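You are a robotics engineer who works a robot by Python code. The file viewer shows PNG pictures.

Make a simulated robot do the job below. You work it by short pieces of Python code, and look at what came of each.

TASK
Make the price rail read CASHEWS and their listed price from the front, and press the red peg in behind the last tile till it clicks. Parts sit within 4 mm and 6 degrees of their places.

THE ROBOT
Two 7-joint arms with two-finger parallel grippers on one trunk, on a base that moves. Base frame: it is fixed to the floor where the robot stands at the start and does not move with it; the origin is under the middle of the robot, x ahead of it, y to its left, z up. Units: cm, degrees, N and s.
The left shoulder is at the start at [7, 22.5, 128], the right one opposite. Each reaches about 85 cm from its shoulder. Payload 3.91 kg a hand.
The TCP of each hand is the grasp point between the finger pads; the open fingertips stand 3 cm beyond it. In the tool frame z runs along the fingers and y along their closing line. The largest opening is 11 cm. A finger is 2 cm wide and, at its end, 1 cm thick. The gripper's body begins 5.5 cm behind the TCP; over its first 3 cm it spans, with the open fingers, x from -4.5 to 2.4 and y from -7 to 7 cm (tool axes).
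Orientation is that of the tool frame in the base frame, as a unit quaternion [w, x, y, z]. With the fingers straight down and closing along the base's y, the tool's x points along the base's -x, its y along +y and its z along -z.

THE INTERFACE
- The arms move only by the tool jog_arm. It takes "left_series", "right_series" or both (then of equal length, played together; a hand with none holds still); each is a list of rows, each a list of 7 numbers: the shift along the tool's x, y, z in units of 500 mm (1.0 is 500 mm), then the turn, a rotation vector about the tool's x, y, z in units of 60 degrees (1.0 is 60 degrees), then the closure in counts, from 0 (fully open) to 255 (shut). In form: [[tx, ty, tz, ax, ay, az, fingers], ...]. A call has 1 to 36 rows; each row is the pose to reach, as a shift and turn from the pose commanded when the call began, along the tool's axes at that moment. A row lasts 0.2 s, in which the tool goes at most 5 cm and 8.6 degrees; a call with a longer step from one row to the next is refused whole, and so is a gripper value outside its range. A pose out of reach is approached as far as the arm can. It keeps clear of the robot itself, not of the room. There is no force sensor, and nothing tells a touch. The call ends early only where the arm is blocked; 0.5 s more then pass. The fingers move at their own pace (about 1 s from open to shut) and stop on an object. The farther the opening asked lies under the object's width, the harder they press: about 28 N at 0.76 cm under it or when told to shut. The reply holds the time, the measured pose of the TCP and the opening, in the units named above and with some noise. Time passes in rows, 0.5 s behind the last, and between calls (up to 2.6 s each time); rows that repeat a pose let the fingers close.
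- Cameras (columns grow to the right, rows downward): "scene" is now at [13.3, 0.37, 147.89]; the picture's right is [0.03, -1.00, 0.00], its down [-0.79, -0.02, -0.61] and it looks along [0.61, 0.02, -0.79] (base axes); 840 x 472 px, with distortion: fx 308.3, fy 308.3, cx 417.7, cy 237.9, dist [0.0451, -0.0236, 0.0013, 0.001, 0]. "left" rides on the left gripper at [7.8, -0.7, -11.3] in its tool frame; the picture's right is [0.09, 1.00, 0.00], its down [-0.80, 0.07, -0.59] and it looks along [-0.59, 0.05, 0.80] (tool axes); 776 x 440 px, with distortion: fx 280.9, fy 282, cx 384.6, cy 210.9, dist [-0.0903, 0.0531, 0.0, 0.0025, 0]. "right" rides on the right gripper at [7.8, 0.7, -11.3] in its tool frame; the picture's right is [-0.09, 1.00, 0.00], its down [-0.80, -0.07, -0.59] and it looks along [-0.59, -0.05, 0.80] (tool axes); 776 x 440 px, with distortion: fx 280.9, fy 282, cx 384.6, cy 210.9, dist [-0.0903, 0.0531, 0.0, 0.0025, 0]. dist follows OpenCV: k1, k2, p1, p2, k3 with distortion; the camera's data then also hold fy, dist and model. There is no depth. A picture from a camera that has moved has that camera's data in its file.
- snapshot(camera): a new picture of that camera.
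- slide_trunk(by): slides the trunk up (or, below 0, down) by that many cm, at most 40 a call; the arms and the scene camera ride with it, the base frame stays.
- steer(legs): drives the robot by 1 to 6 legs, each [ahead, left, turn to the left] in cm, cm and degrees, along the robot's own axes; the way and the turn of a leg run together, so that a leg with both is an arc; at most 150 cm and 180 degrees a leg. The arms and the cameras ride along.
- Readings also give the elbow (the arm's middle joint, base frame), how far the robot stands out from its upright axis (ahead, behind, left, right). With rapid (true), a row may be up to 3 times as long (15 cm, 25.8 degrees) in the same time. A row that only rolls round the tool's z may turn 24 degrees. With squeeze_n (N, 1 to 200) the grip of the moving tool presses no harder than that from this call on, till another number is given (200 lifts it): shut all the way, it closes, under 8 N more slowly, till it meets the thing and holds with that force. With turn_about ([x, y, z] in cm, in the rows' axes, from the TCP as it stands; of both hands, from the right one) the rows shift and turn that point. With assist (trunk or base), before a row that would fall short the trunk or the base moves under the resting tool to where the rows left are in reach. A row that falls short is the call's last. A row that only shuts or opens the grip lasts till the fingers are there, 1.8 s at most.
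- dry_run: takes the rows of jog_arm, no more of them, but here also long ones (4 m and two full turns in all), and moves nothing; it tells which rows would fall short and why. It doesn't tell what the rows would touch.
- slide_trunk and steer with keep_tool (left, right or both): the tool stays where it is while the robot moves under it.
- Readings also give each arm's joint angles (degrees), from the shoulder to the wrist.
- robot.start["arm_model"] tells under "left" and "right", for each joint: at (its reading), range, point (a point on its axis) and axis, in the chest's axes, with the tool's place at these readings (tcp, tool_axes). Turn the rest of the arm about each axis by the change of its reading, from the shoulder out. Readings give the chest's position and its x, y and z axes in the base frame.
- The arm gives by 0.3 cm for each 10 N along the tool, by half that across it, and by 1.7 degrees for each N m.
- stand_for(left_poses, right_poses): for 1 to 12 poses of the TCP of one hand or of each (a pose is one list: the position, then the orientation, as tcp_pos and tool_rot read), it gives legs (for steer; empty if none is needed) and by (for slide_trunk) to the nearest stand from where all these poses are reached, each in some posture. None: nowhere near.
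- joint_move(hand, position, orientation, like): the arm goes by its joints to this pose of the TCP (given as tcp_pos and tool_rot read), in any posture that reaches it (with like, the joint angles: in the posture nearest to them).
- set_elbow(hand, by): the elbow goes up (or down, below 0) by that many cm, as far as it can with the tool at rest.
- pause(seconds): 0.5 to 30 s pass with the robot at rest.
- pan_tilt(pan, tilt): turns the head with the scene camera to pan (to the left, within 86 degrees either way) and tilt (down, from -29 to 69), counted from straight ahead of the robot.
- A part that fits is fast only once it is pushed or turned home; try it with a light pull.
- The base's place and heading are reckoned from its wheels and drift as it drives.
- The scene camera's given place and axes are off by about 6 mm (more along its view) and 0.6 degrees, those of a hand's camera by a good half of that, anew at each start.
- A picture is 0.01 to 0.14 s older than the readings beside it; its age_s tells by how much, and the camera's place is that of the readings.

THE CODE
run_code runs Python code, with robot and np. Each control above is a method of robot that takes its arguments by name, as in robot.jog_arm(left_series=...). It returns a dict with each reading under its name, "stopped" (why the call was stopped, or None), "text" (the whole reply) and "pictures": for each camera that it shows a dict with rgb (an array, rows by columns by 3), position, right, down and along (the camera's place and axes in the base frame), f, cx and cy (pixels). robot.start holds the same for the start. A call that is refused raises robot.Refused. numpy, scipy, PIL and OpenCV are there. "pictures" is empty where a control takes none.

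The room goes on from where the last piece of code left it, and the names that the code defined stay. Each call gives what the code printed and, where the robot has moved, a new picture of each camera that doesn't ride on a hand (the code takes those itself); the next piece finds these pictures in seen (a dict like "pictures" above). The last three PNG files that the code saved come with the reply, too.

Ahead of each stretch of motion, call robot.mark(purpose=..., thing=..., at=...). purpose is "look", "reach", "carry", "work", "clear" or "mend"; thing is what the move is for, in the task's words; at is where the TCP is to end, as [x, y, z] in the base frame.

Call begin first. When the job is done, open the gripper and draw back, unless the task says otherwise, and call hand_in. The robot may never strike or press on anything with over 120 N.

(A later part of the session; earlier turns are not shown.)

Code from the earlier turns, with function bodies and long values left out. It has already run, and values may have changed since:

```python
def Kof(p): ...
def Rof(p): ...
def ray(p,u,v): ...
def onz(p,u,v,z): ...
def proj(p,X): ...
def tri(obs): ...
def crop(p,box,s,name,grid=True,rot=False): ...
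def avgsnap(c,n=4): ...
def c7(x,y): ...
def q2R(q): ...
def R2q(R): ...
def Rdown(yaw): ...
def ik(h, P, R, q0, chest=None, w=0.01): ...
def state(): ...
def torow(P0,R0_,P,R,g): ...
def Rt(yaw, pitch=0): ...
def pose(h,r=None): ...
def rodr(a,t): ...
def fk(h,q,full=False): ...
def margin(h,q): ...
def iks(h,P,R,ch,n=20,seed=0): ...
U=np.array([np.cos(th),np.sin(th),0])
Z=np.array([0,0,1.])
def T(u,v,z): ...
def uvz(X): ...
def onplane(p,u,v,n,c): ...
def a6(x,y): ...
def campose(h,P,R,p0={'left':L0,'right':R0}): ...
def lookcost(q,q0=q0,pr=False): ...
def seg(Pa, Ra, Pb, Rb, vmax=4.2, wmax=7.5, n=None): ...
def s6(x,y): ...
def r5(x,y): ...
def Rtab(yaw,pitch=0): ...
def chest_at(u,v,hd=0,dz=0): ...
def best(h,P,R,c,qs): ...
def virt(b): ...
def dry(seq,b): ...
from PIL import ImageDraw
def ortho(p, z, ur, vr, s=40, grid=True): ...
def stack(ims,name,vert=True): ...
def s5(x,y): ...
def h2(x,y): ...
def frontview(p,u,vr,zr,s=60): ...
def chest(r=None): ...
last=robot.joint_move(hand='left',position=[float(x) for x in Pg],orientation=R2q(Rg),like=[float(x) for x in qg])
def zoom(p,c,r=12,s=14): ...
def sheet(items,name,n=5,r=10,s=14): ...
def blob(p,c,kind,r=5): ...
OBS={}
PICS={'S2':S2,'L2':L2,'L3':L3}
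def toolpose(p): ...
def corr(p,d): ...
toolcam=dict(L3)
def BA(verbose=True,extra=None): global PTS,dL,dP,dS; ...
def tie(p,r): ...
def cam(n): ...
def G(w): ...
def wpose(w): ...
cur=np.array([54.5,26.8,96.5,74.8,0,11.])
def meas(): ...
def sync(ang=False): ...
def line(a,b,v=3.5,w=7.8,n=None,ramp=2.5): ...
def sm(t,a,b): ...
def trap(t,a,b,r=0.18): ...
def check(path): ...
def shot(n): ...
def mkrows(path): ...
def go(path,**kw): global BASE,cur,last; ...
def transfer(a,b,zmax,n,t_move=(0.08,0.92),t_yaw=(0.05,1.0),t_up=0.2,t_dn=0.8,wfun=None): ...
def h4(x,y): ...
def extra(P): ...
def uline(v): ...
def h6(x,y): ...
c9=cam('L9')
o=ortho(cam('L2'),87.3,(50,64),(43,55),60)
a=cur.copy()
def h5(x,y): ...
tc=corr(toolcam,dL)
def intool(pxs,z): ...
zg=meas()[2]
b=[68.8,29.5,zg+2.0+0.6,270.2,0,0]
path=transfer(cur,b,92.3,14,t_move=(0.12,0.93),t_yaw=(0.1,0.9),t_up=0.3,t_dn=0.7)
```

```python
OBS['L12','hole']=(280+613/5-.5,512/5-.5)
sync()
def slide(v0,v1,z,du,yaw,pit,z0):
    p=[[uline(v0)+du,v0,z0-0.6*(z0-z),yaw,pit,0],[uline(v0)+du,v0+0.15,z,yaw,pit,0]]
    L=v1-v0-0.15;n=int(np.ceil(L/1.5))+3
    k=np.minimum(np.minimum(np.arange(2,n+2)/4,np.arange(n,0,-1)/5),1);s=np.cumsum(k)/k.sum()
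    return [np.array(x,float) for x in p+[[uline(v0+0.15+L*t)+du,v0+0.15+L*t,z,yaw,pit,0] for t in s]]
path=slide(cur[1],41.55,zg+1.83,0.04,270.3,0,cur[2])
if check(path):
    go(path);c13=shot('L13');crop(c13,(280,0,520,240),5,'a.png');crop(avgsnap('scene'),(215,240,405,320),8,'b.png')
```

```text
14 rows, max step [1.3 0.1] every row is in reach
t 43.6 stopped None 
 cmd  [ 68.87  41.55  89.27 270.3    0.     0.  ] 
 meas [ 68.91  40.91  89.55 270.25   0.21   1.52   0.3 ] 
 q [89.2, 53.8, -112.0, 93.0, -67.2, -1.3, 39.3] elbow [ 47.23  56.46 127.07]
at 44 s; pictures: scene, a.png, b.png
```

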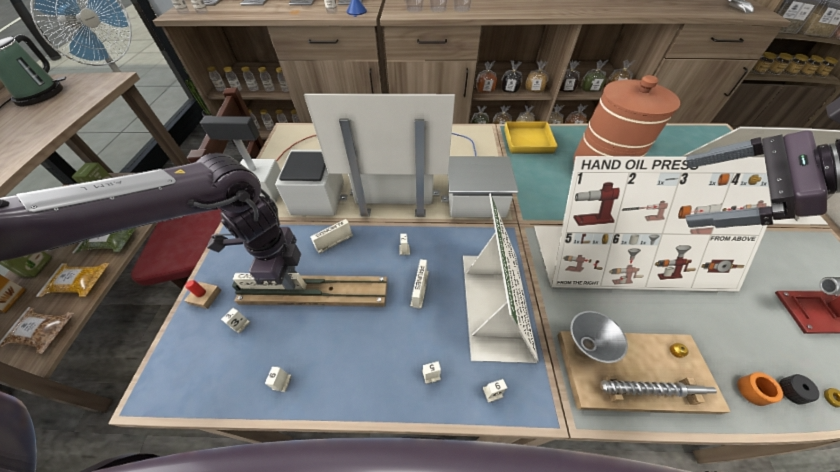

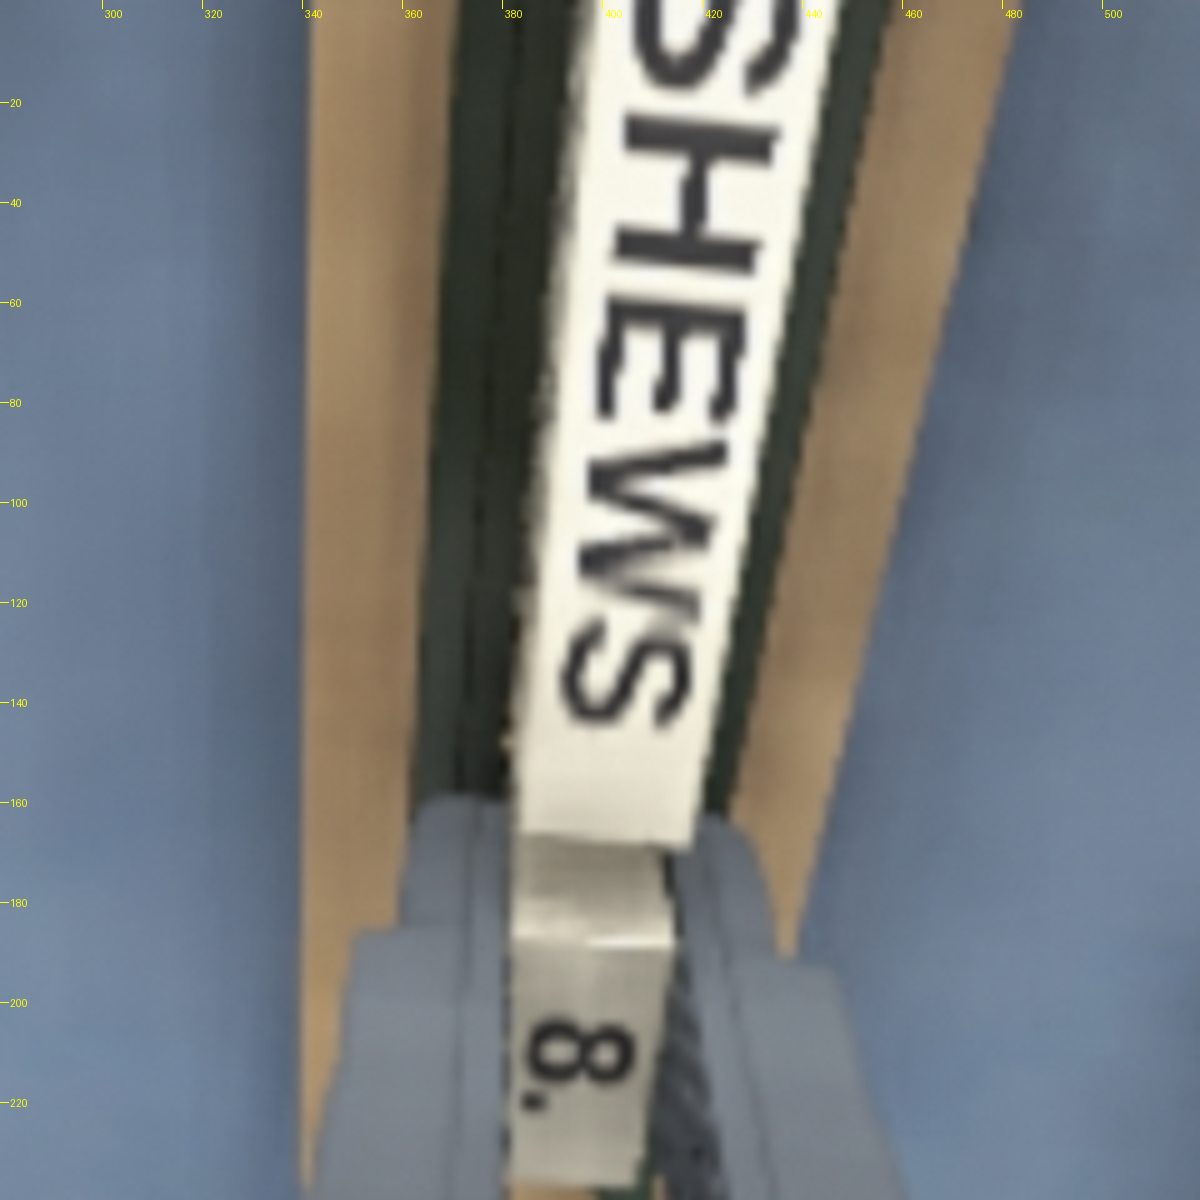

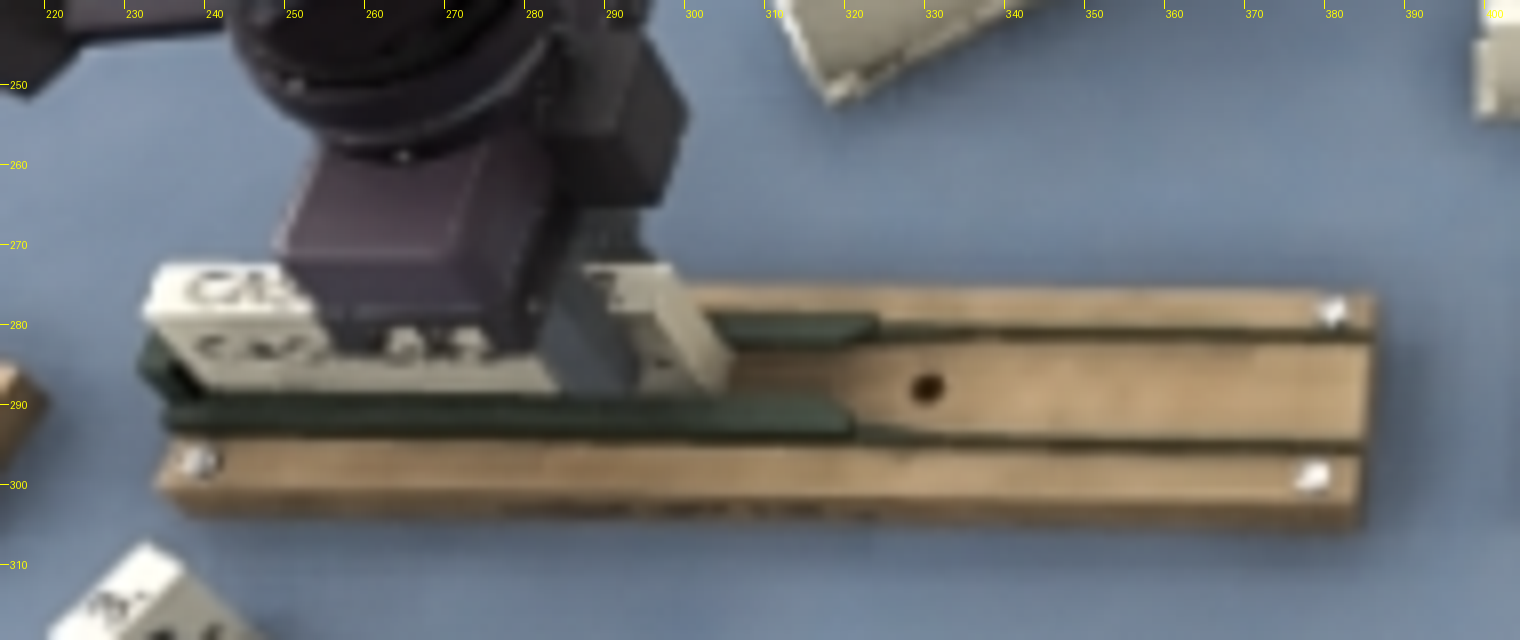

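```python
print(last['text'])
PICS['S13']=avgsnap('scene',8);s13=cam('S13');tc=corr(toolcam,dL)
def h5b(x,y): return (280+x/5-.5,y/5-.5)
for z in (89.2,):
    print('cash trailing top',[uvz(onz(c13,*h5b(*xy),z)) for xy in [(522,832),(693,850)]])
    print('8 leading top',[uvz(onz(c13,*h5b(*xy),z)) for xy in [(512,938),(675,946)]])
    print('8 trailing top',[uvz(onz(c13,*h5b(*xy),z)) for xy in [(510,1178),(640,1188)]])
def gridfront(p,u,vr,zr,s=90):
    im=frontview(p,u,vr,zr,s);d=ImageDraw.Draw(im)
    for v in range(vr[0],vr[1]+1):
        d.text(((vr[1]-v)*s-5,2),str(v),fill=(255,255,0))
        for z in range(zr[0],zr[1]+1):
            X=(vr[1]-v)*s;Y=(zr[1]-z)*s;d.ellipse([X-1,Y-1,X+1,Y+1],fill=(255,0,255))
    for z in range(zr[0],zr[1]+1): d.text((2,(zr[1]-z)*s-5),str(z),fill=(255,255,0))
    return im
stack([gridfront(s13,68.05,(35,55),(82,92),70),gridfront(s13,69.6,(35,55),(82,92),70)],'a.png')
crop(c13,(340,130,460,260),9,'b.png')
R2=avgsnap('right');crop(R2,(0,0,776,440),2,'c.png')
```

```text
t: 43.6
left_tcp_pos: [78.02, 18.3, 89.55]
left_tool_rot: [-0.001, 0.805, 0.593, -0.003]
left_width: 1.52
left_joint angles: [89.2, 53.8, -112.0, 93.0, -67.2, -1.3, 39.3]
left_elbow: [62.02, 39.65, 127.07]
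right_tcp_pos: [57.26, -51.72, 114.97]
right_tool_rot: [-0.112, 0.796, 0.427, 0.415]
right_width: 11.01
right_joint angles: [116.3, 87.5, -106.5, 85.3, -70.8, 44.1, -154.7]
right_elbow: [16.96, -48.38, 128.77]
left joints allow a turn about the tool's z of: [220.0, -140.0]
trunk travel left (down, up): [-77.5, 16.5]
robot x, y, heading: [23.22, 4.36, -17.4]
stands out: [56.5, 26.5, 52.7, 61.5]
chest position: [23.6, 3.82, 128.11]
chest axes: [[0.9528, -0.3035, -0.0032], [0.3035, 0.9528, 0.0034], [0.002, -0.0042, 1.0]]
head pan, tilt: [1.6, 52.3]
cash trailing top [array([68.13, 42.85, 89.2 ]), array([69.66, 42.83, 89.2 ])]
8 leading top [array([68.14, 41.76, 89.2 ]), array([69.66, 41.82, 89.2 ])]
8 trailing top [array([68.37, 38.83, 89.2 ]), array([69.75, 38.83, 89.2 ])]
at 44 s; pictures: a.png, b.png, c.png
```

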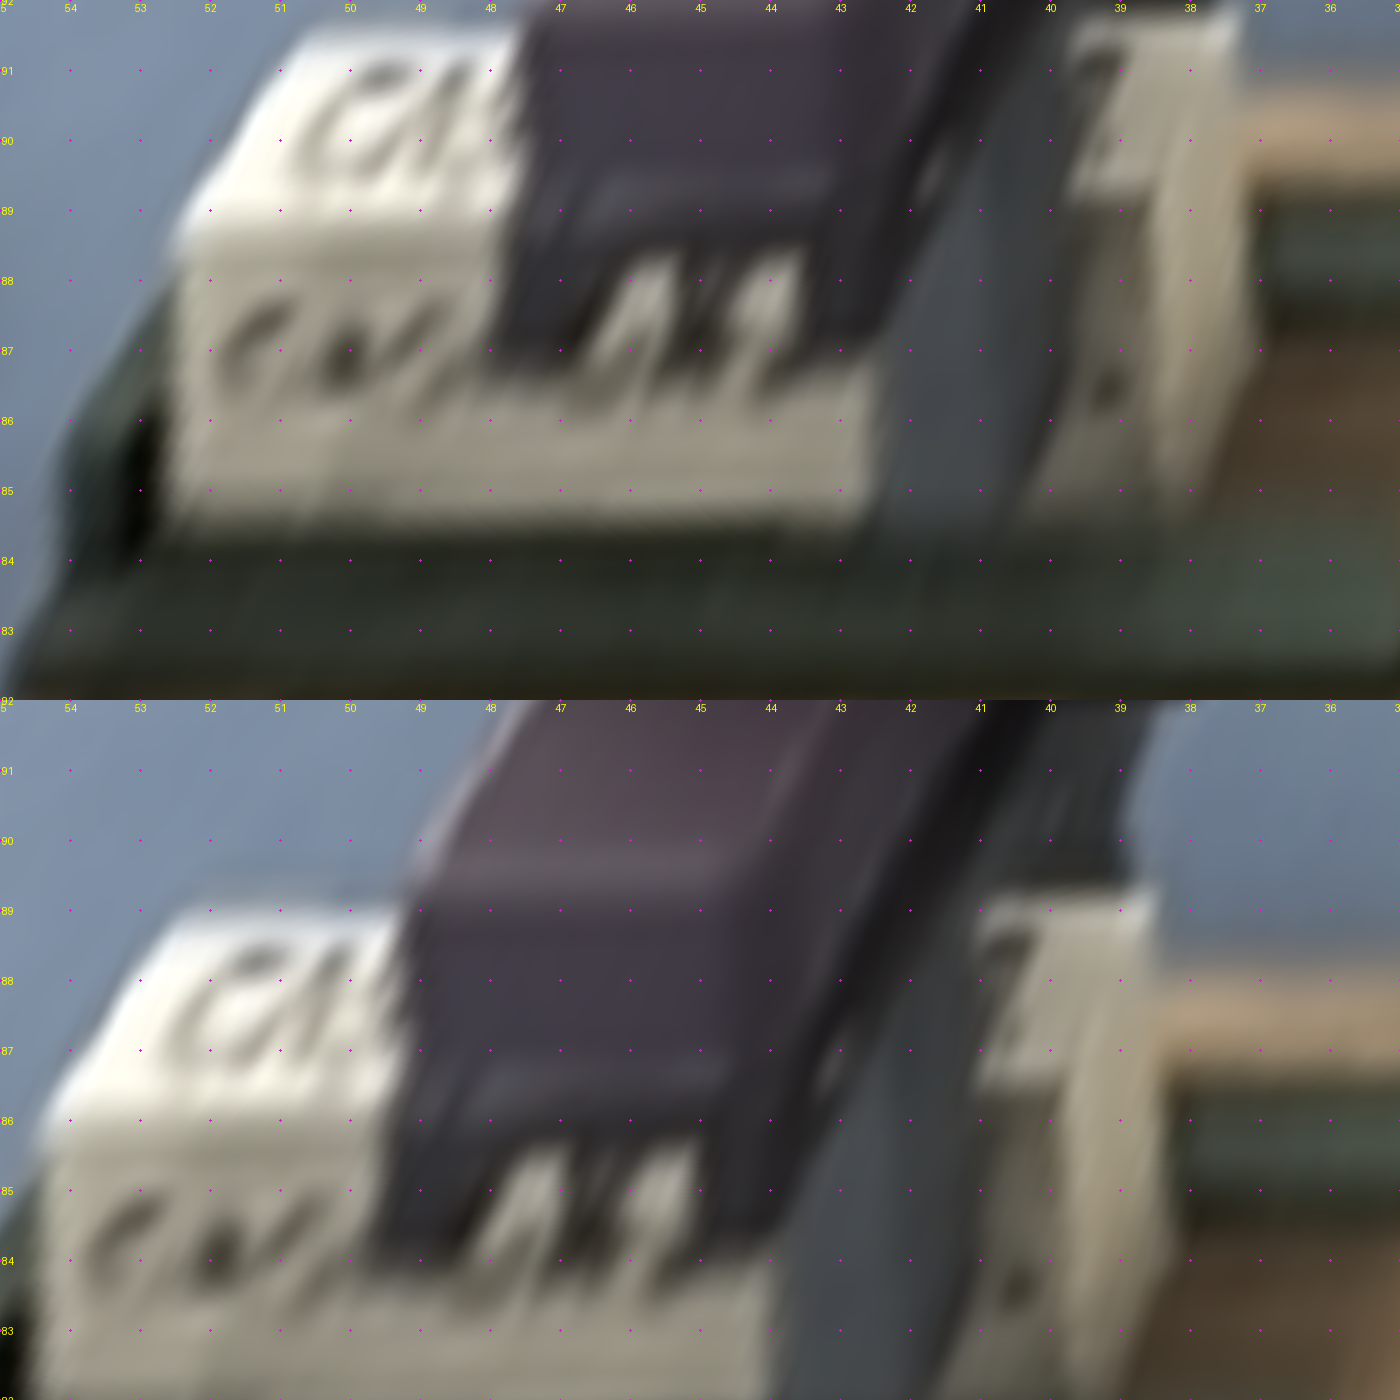

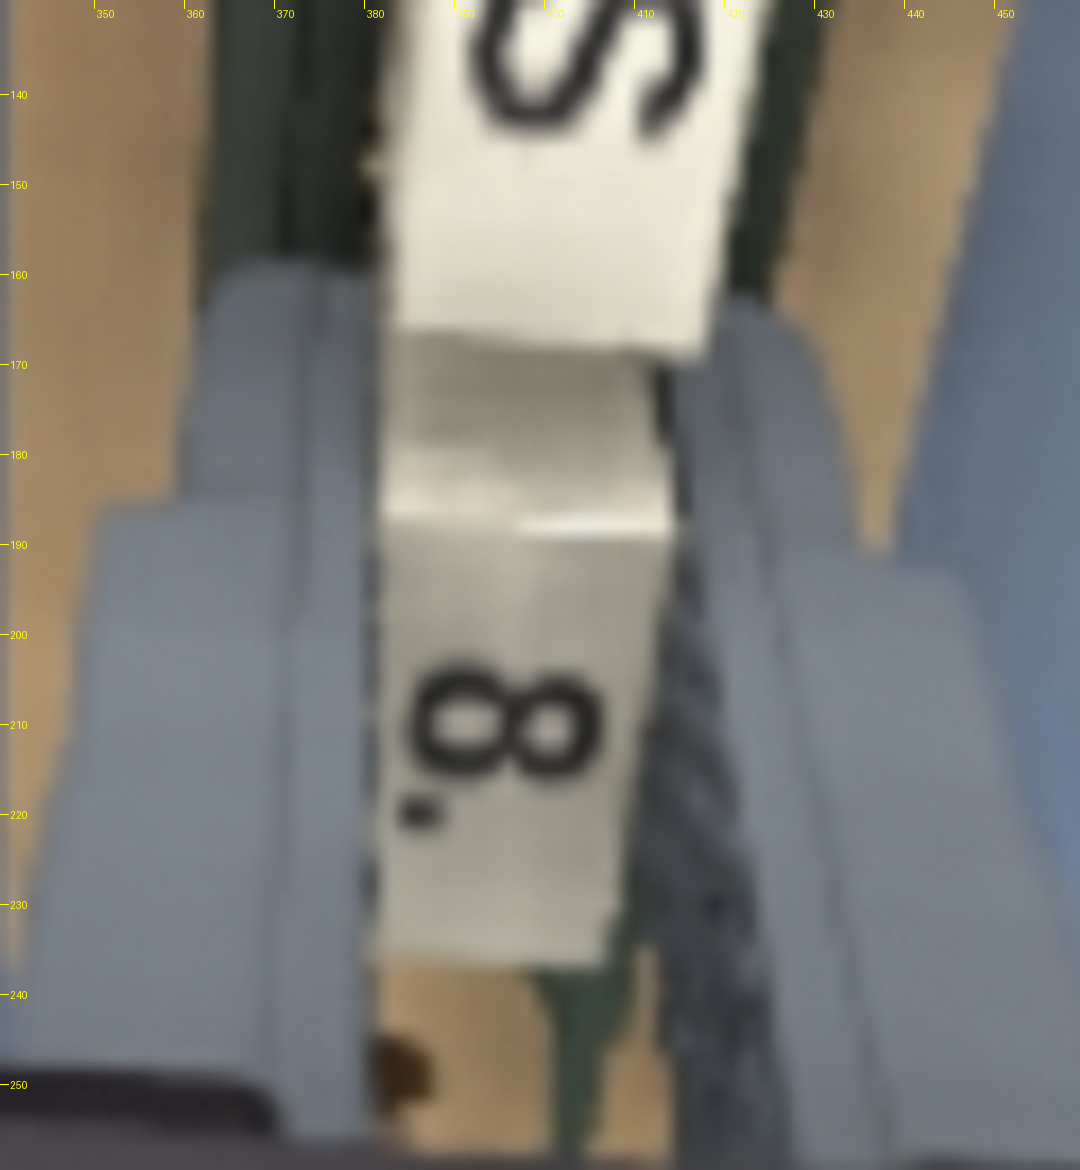

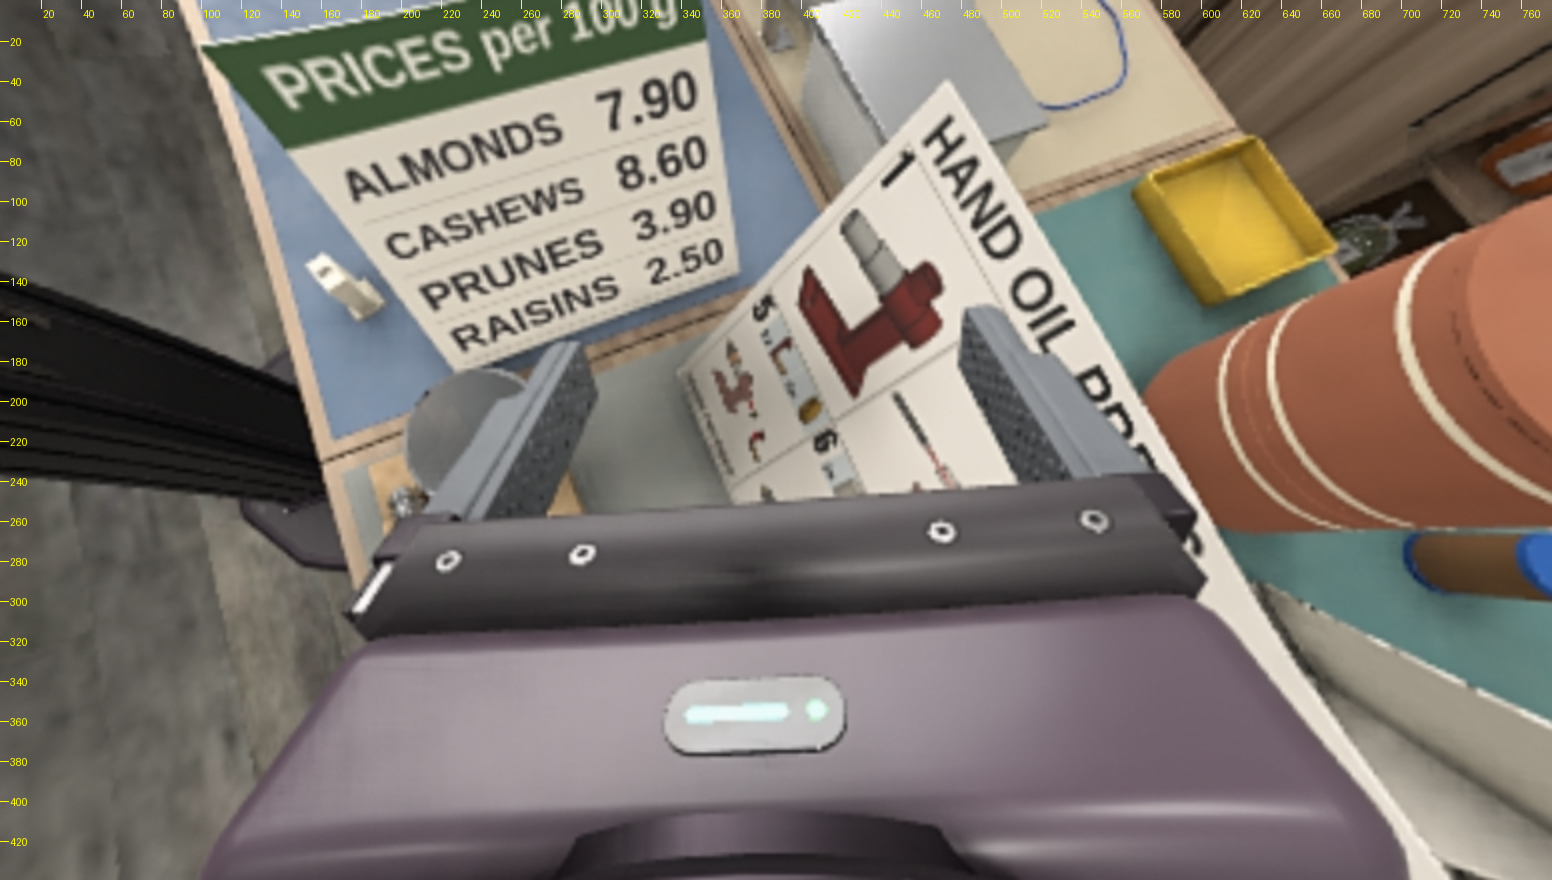

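```python
robot.mark(purpose='mend',thing='8. tile',at=[float(x) for x in T(68.8,39.8,88.6)])
u0=cur[0]-0.03
path=[np.array(w,float) for w in [[u0,41.1,89.35,270.3,0,0],[u0,40.7,89.4,270.3,0,0],[u0,40.7,89.4,270.3,0,2.8],[u0,40.3,89.0,270.3,0,2.8],[u0,39.85,88.65,270.3,0,2.8]]]
go(path);c14=shot('L14');crop(c14,(340,130,460,260),8,'b.png')
PICS['S14']=avgsnap('scene',8);gridfront(cam('S14'),68.05,(35,55),(82,92),70).save('a.png');ortho(c14,89.2,(65,73),(35,47),80).save('c.png')
```

```text
t 45.4 stopped None 
 cmd  [ 68.84  39.85  88.65 270.3    0.     2.8 ] 
 meas [ 68.96  39.81  88.81 270.25  -0.02   2.82   0.41] 
 q [88.1, 51.7, -111.6, 92.7, -67.0, -2.2, 41.0] elbow [ 48.09  56.12 126.82]
at 45 s; pictures: scene, b.png, a.png, c.png
```

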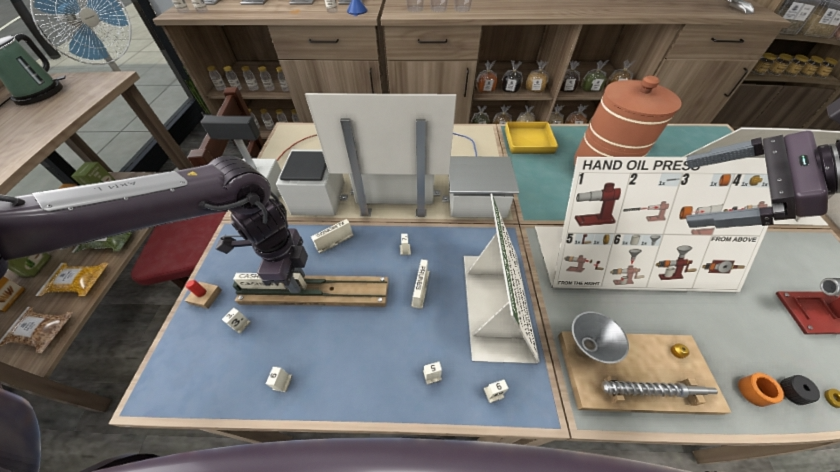

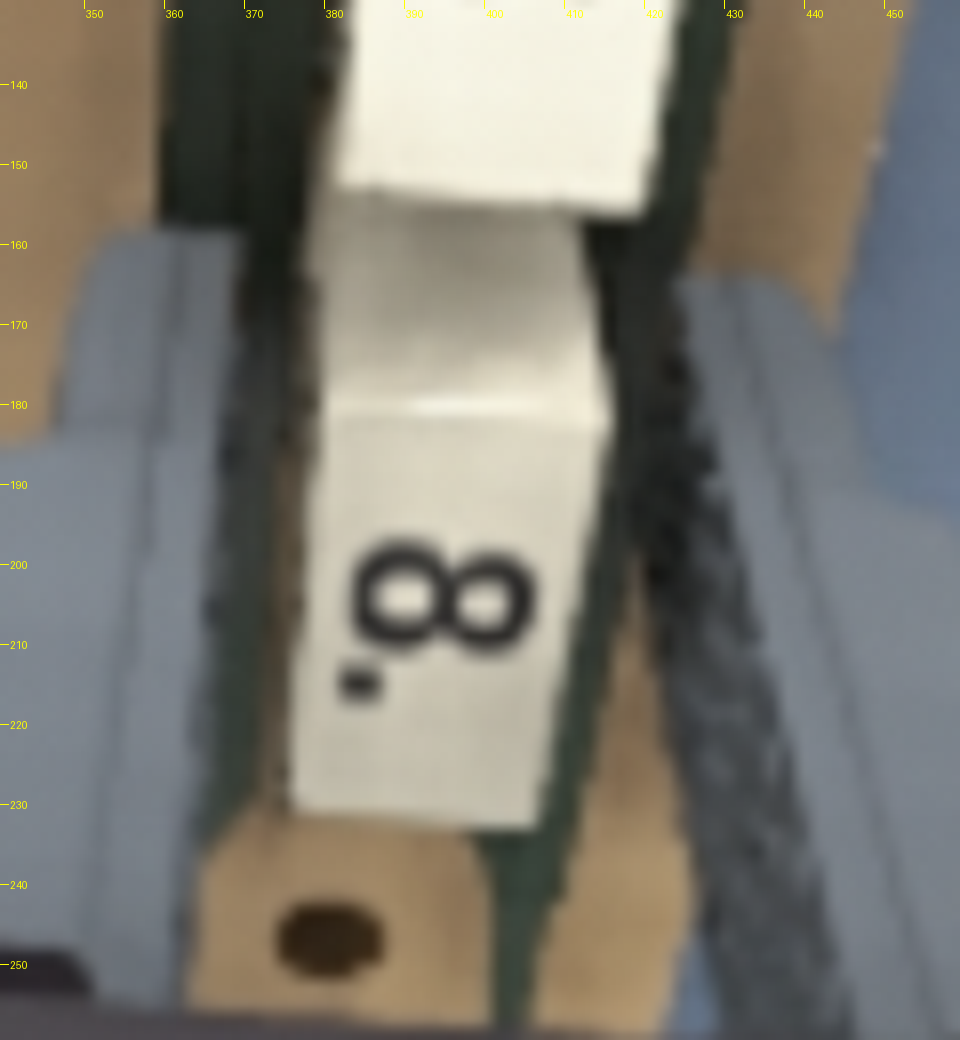

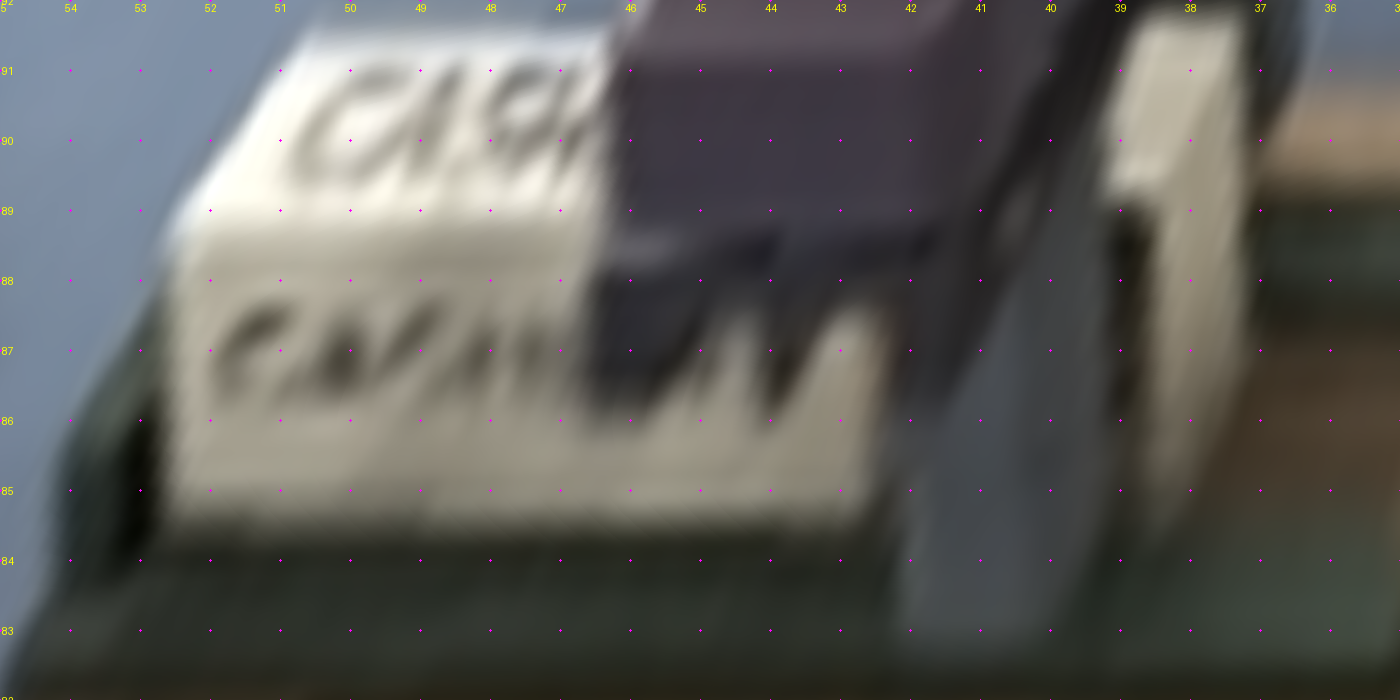

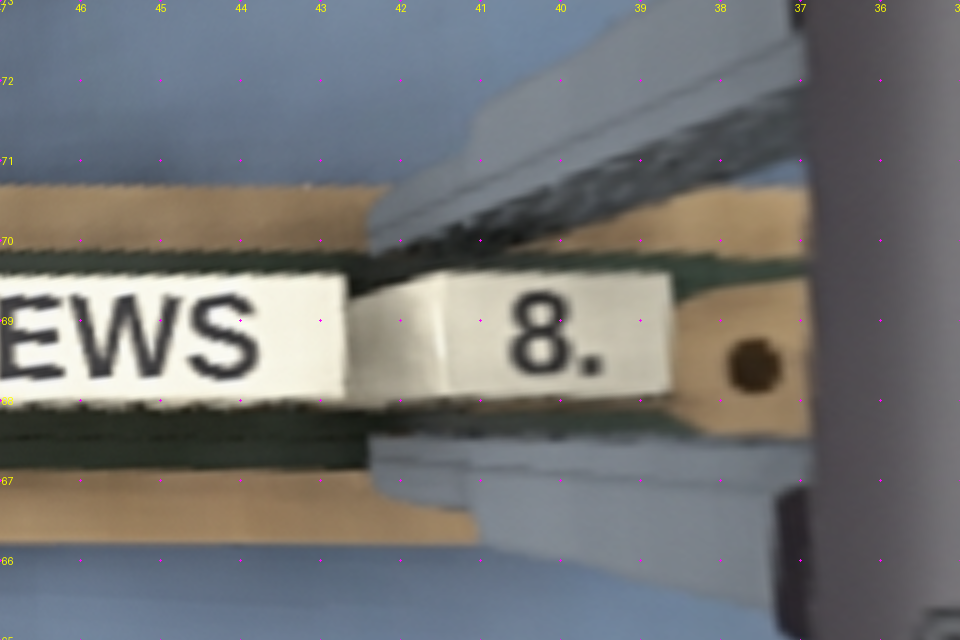

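```python
OBS['L14','hole']=(340+329/8-.5,130+940/8-.5)
u0=68.68
path=[np.array(w,float) for w in [[u0,39.9,88.6,270.2,0,2.8],[u0,39.9,88.6,270.2,0,0],[u0,40.15,88.65,270.2,0,0],[u0,40.6,88.67,270.2,0,0],[u0,41.0,88.67,270.2,0,0],[u0,41.25,88.67,270.2,0,0],[u0,41.35,88.67,270.2,0,0]]]
robot.mark(purpose='mend',thing='8. tile',at=[float(x) for x in T(68.8,41.2,88.8)])
go(path);c15=shot('L15');crop(c15,(340,130,460,260),8,'b.png');ortho(c15,89.2,(65,73),(35,47),80).save('c.png')
print(last['chest position'])
```

```text
t 47.6 stopped None 
 cmd  [ 68.68  41.35  88.67 270.2    0.     0.  ] 
 meas [ 68.87  41.05  88.77 270.09  -0.2    1.51   0.28] 
 q [90.4, 53.4, -114.2, 93.4, -66.1, -1.1, 39.9] elbow [ 47.55  56.9  127.15]
[23.75, 4.15, 127.77]
at 48 s; pictures: scene, b.png, c.png
```

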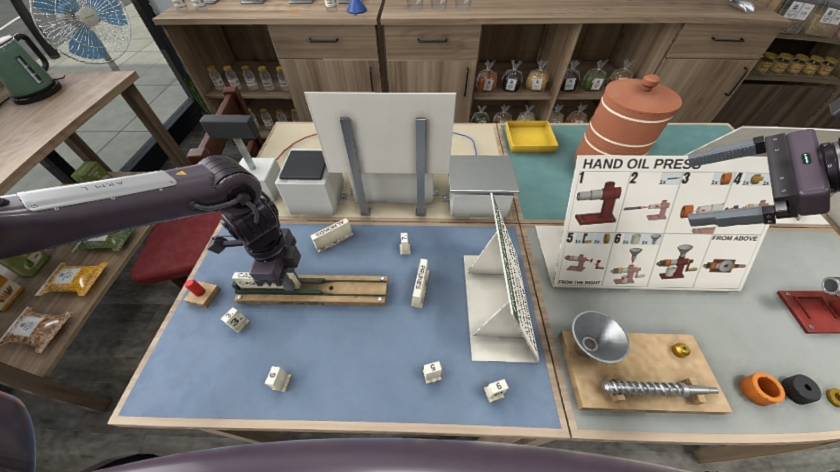

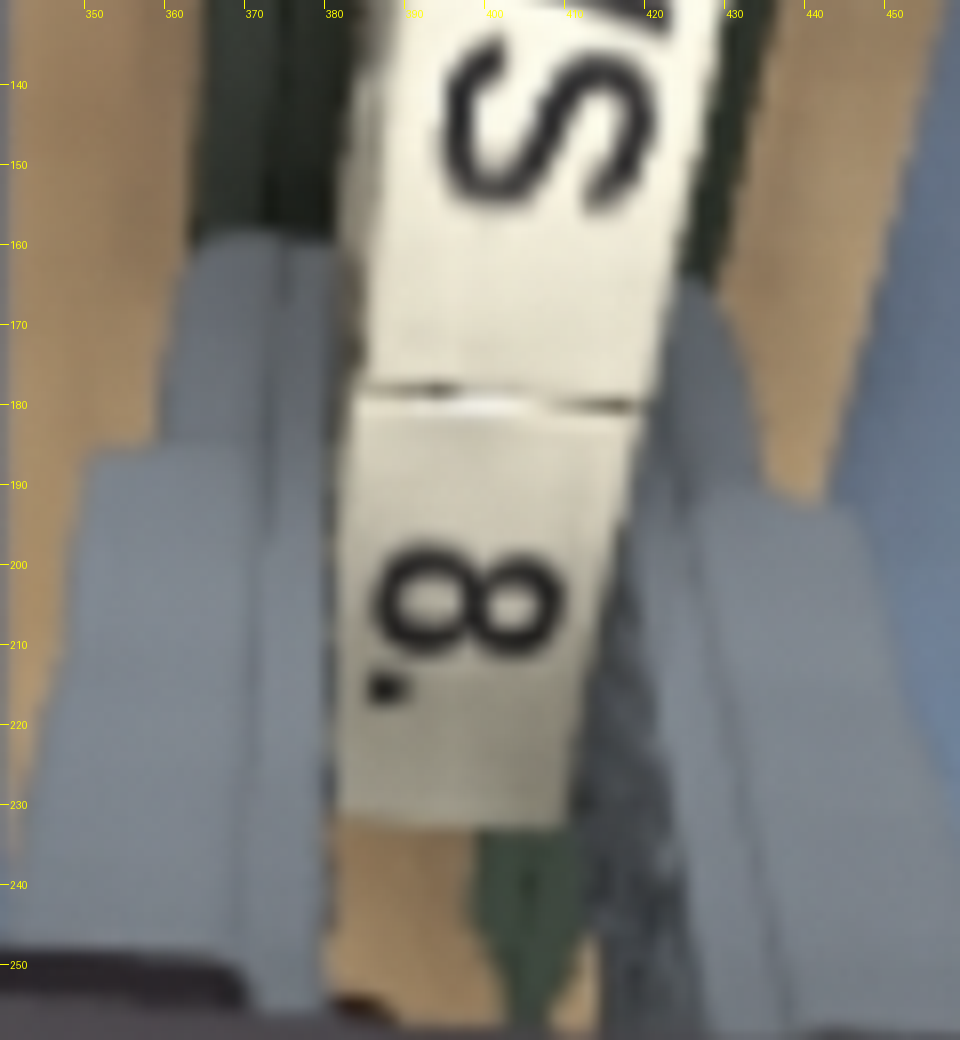

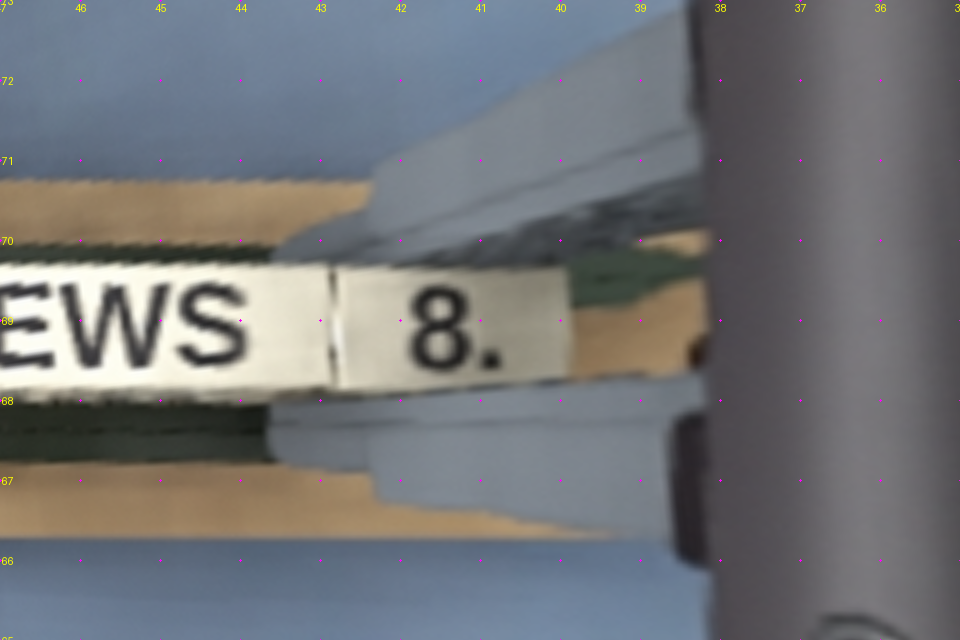

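```python
PICS['S15']=avgsnap('scene',8);s15=cam('S15')
ortho(s15,87.2,(43,57),(-10,13),65).save('a.png')
for xy in [(537,359),(511.5,315),(491,193.5),(471.5,360.5)]: print(xy,uvz(onplane(s15,*xy,U,53.95)))
def boxpts(lo,hi,n=7):
    g=np.stack(np.meshgrid(*[np.linspace(a,b,n) for a,b in zip(lo,hi)]),-1).reshape(-1,3);return g
def handpts(w):
    cyl=np.array([[4.6*np.cos(a),4.6*np.sin(a),z] for a in np.linspace(0,6.28,20) for z in np.linspace(-24,-11,8)])
    return np.vstack([boxpts([-4.5,-5.8,-11.5],[2.4,5.8,-5.5]),boxpts([-1,-w/2-1.8,-5.5],[1,w/2+1.8,3]),boxpts([5.5,-3,-14],[10.5,1.8,-9]),cyl])
cardpts=np.array([[u,-12.2+10.1*t,82.3+21.9*t] for u in np.linspace(53.9,79.5,40) for t in np.linspace(0,1,40)]+[[59.5,0.8-(0.8+3.8)*t,82.3+18*t] for t in np.linspace(0,1,30)])
from scipy.spatial import cKDTree
kd=cKDTree(cardpts)
def clear(w):
    P,R=wpose(w);return kd.query(uvz(P+handpts(w[5])@R.T))[0].min().round(1)
for pit in (0,10,15,20,25):
    w=np.array([48.1,-2.5,86.8,288,pit,4.5]);P,R=wpose(w);w2=w.copy();w2[:3]=uvz(P-5*R[:,2])
    print(pit,clear(w),w2,clear(w2))
```

```text
(537, 359) [ 53.95 -11.14  84.21]
(511.5, 315) [ 53.95  -1.56 104.29]
(491, 193.5) [ 53.95   5.87 128.68]
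(471.5, 360.5) [53.95  1.28 81.88]
0 0.3 [ 48.1  -2.5  91.8 288.    0.    4.5] 0.1
10 1.4 [ 47.83  -1.67  91.72 288.    10.     4.5 ] 0.3
15 2.3 [ 47.7   -1.27  91.63 288.    15.     4.5 ] 1.4
20 3.1 [ 47.57  -0.87  91.5  288.    20.     4.5 ] 2.8
25 3.9 [ 47.45  -0.49  91.33 288.    25.     4.5 ] 4.1
at 48 s; pictures: a.png
```

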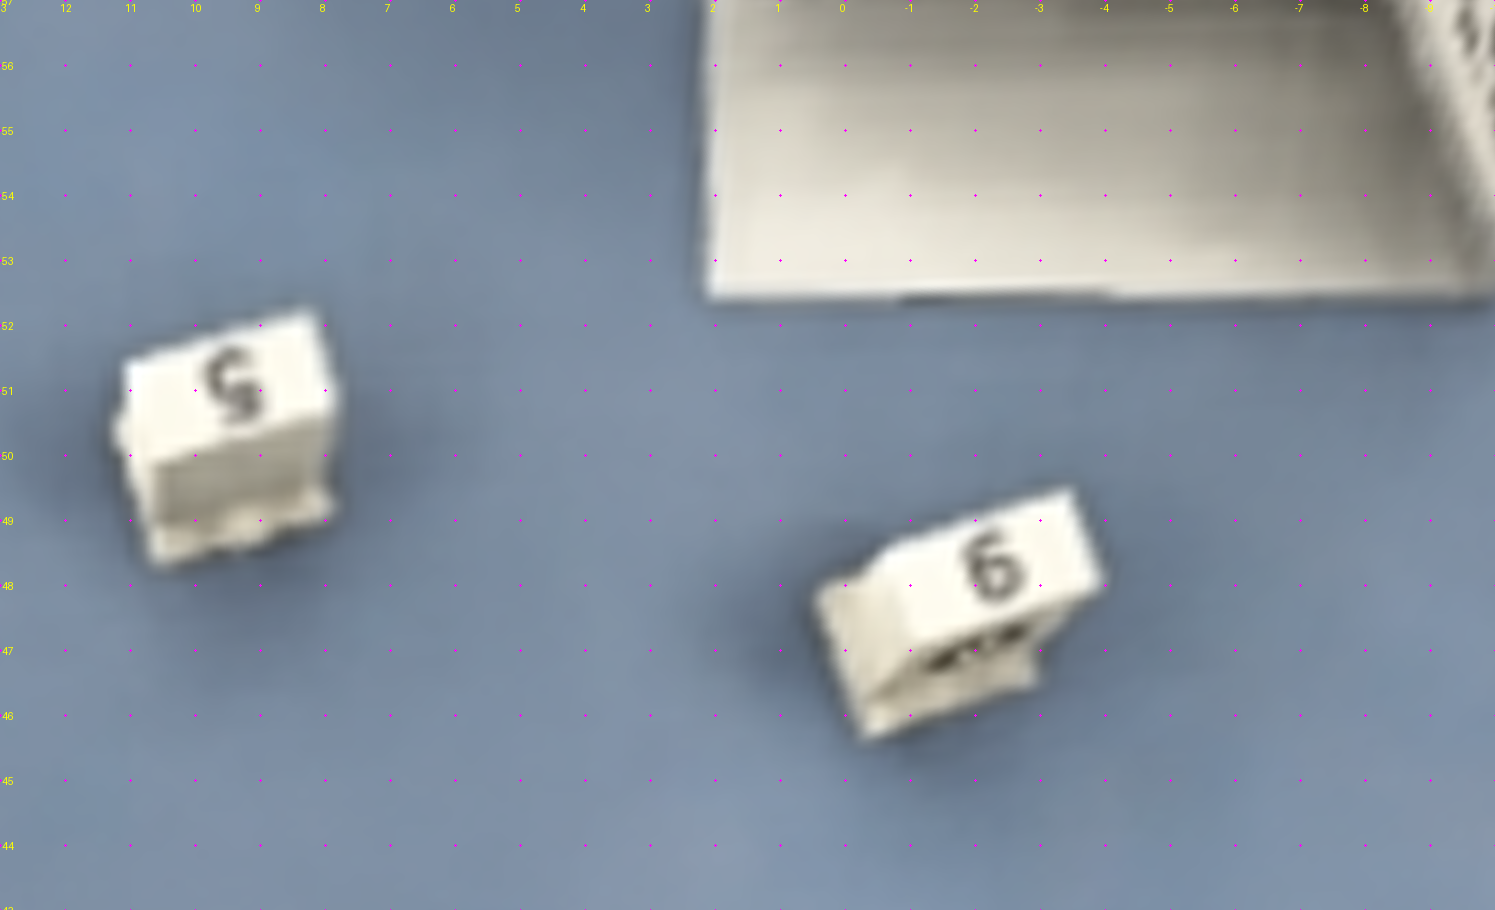

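```python
def reach(a,b,zmax,n,w,t_up=0.25,t_dn=0.7,t_move=(0.17,0.97),t_yaw=(0.17,0.9)):
    p=transfer(a,b,zmax,n,t_move=t_move,t_yaw=t_yaw,t_up=t_up,t_dn=t_dn)
    for x in p: x[5]=w
    return p
a=cur.copy();a[1]=41.15
b=[47.7,-0.6,91.6,288.5,20,4.5]
rel=np.r_[cur[:5],4.0]
path=reach(a,b,94.3,22,4.5,t_up=0.2,t_move=(0.15,1.0),t_yaw=(0.17,0.8))
print(np.array(path)[:7]);print([clear(w) for w in path])
ok=check([rel]+path)
```

```text
[[ 68.68  41.15  90.09 270.2    0.     4.5 ]
 [ 68.68  41.15  91.7  270.2    0.     4.5 ]
 [ 68.68  41.15  93.25 270.2    0.     4.5 ]
 [ 68.59  40.98  94.2  270.23   0.03   4.5 ]
 [ 68.19  40.18  94.3  270.87   0.73   4.5 ]
 [ 67.49  38.79  94.3  272.26   2.25   4.5 ]
 [ 66.54  36.89  94.3  273.78   3.91   4.5 ]]
[np.float64(38.2), np.float64(38.6), np.float64(38.7), np.float64(38.6), np.float64(37.8), np.float64(36.5), np.float64(34.7), np.float64(32.4), np.float64(29.8), np.float64(26.9), np.float64(23.8), np.float64(20.5), np.float64(17.3), np.float64(14.4), np.float64(11.8), np.float64(9.6), np.float64(7.7), np.float64(6.0), np.float64(4.8), np.float64(3.8), np.float64(3.3), np.float64(3.0)]
23 rows, max step [3.7 2.2] every row is in reach
at 48 s; pictures: scene
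```

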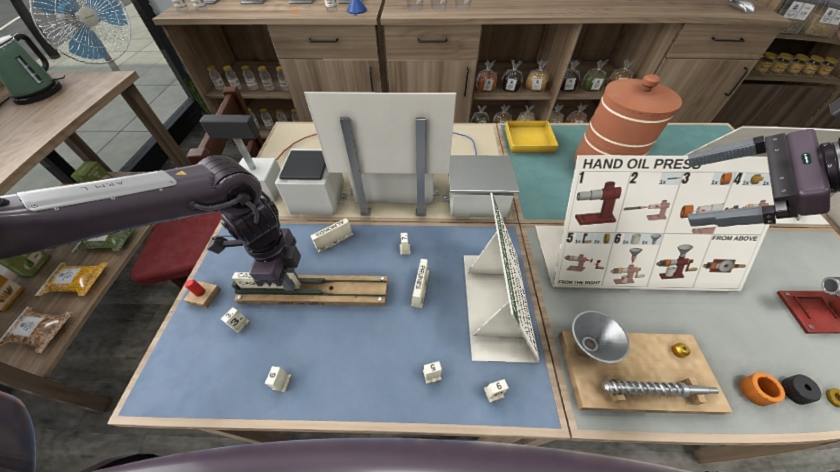

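```python
robot.mark(purpose='clear',thing='8. tile',at=[float(x) for x in T(68.8,41.1,93)])
go([rel])
robot.mark(purpose='reach',thing='6 tile',at=[float(x) for x in T(48.3,-2.45,86.8)])
go(path);c16=shot('L16');crop(c16,(230,0,560,260),4,'a.png');ortho(c16,87.2,(43,57),(-10,6),65).save('b.png')
```

```text
t 48.5 stopped None 
 cmd  [ 68.68  41.35  88.67 270.2    0.     4.  ] 
 meas [ 68.74  41.28  88.91 270.25  -0.11   4.01   0.34] 
 q [90.3, 53.5, -114.2, 93.2, -66.2, -1.1, 39.7] elbow [ 47.25  56.64 127.17]
t 53.2 stopped None 
 cmd  [ 47.7  -0.6  91.6 288.5  20.    4.5] 
 meas [ 47.8   -0.66  91.69 288.54  19.87   4.52   0.18] 
 q [76.4, 4.7, -103.0, 114.0, -64.6, -29.4, 120.9] elbow [ 57.18  34.03 120.28]
at 53 s; pictures: scene, a.png, b.png
```

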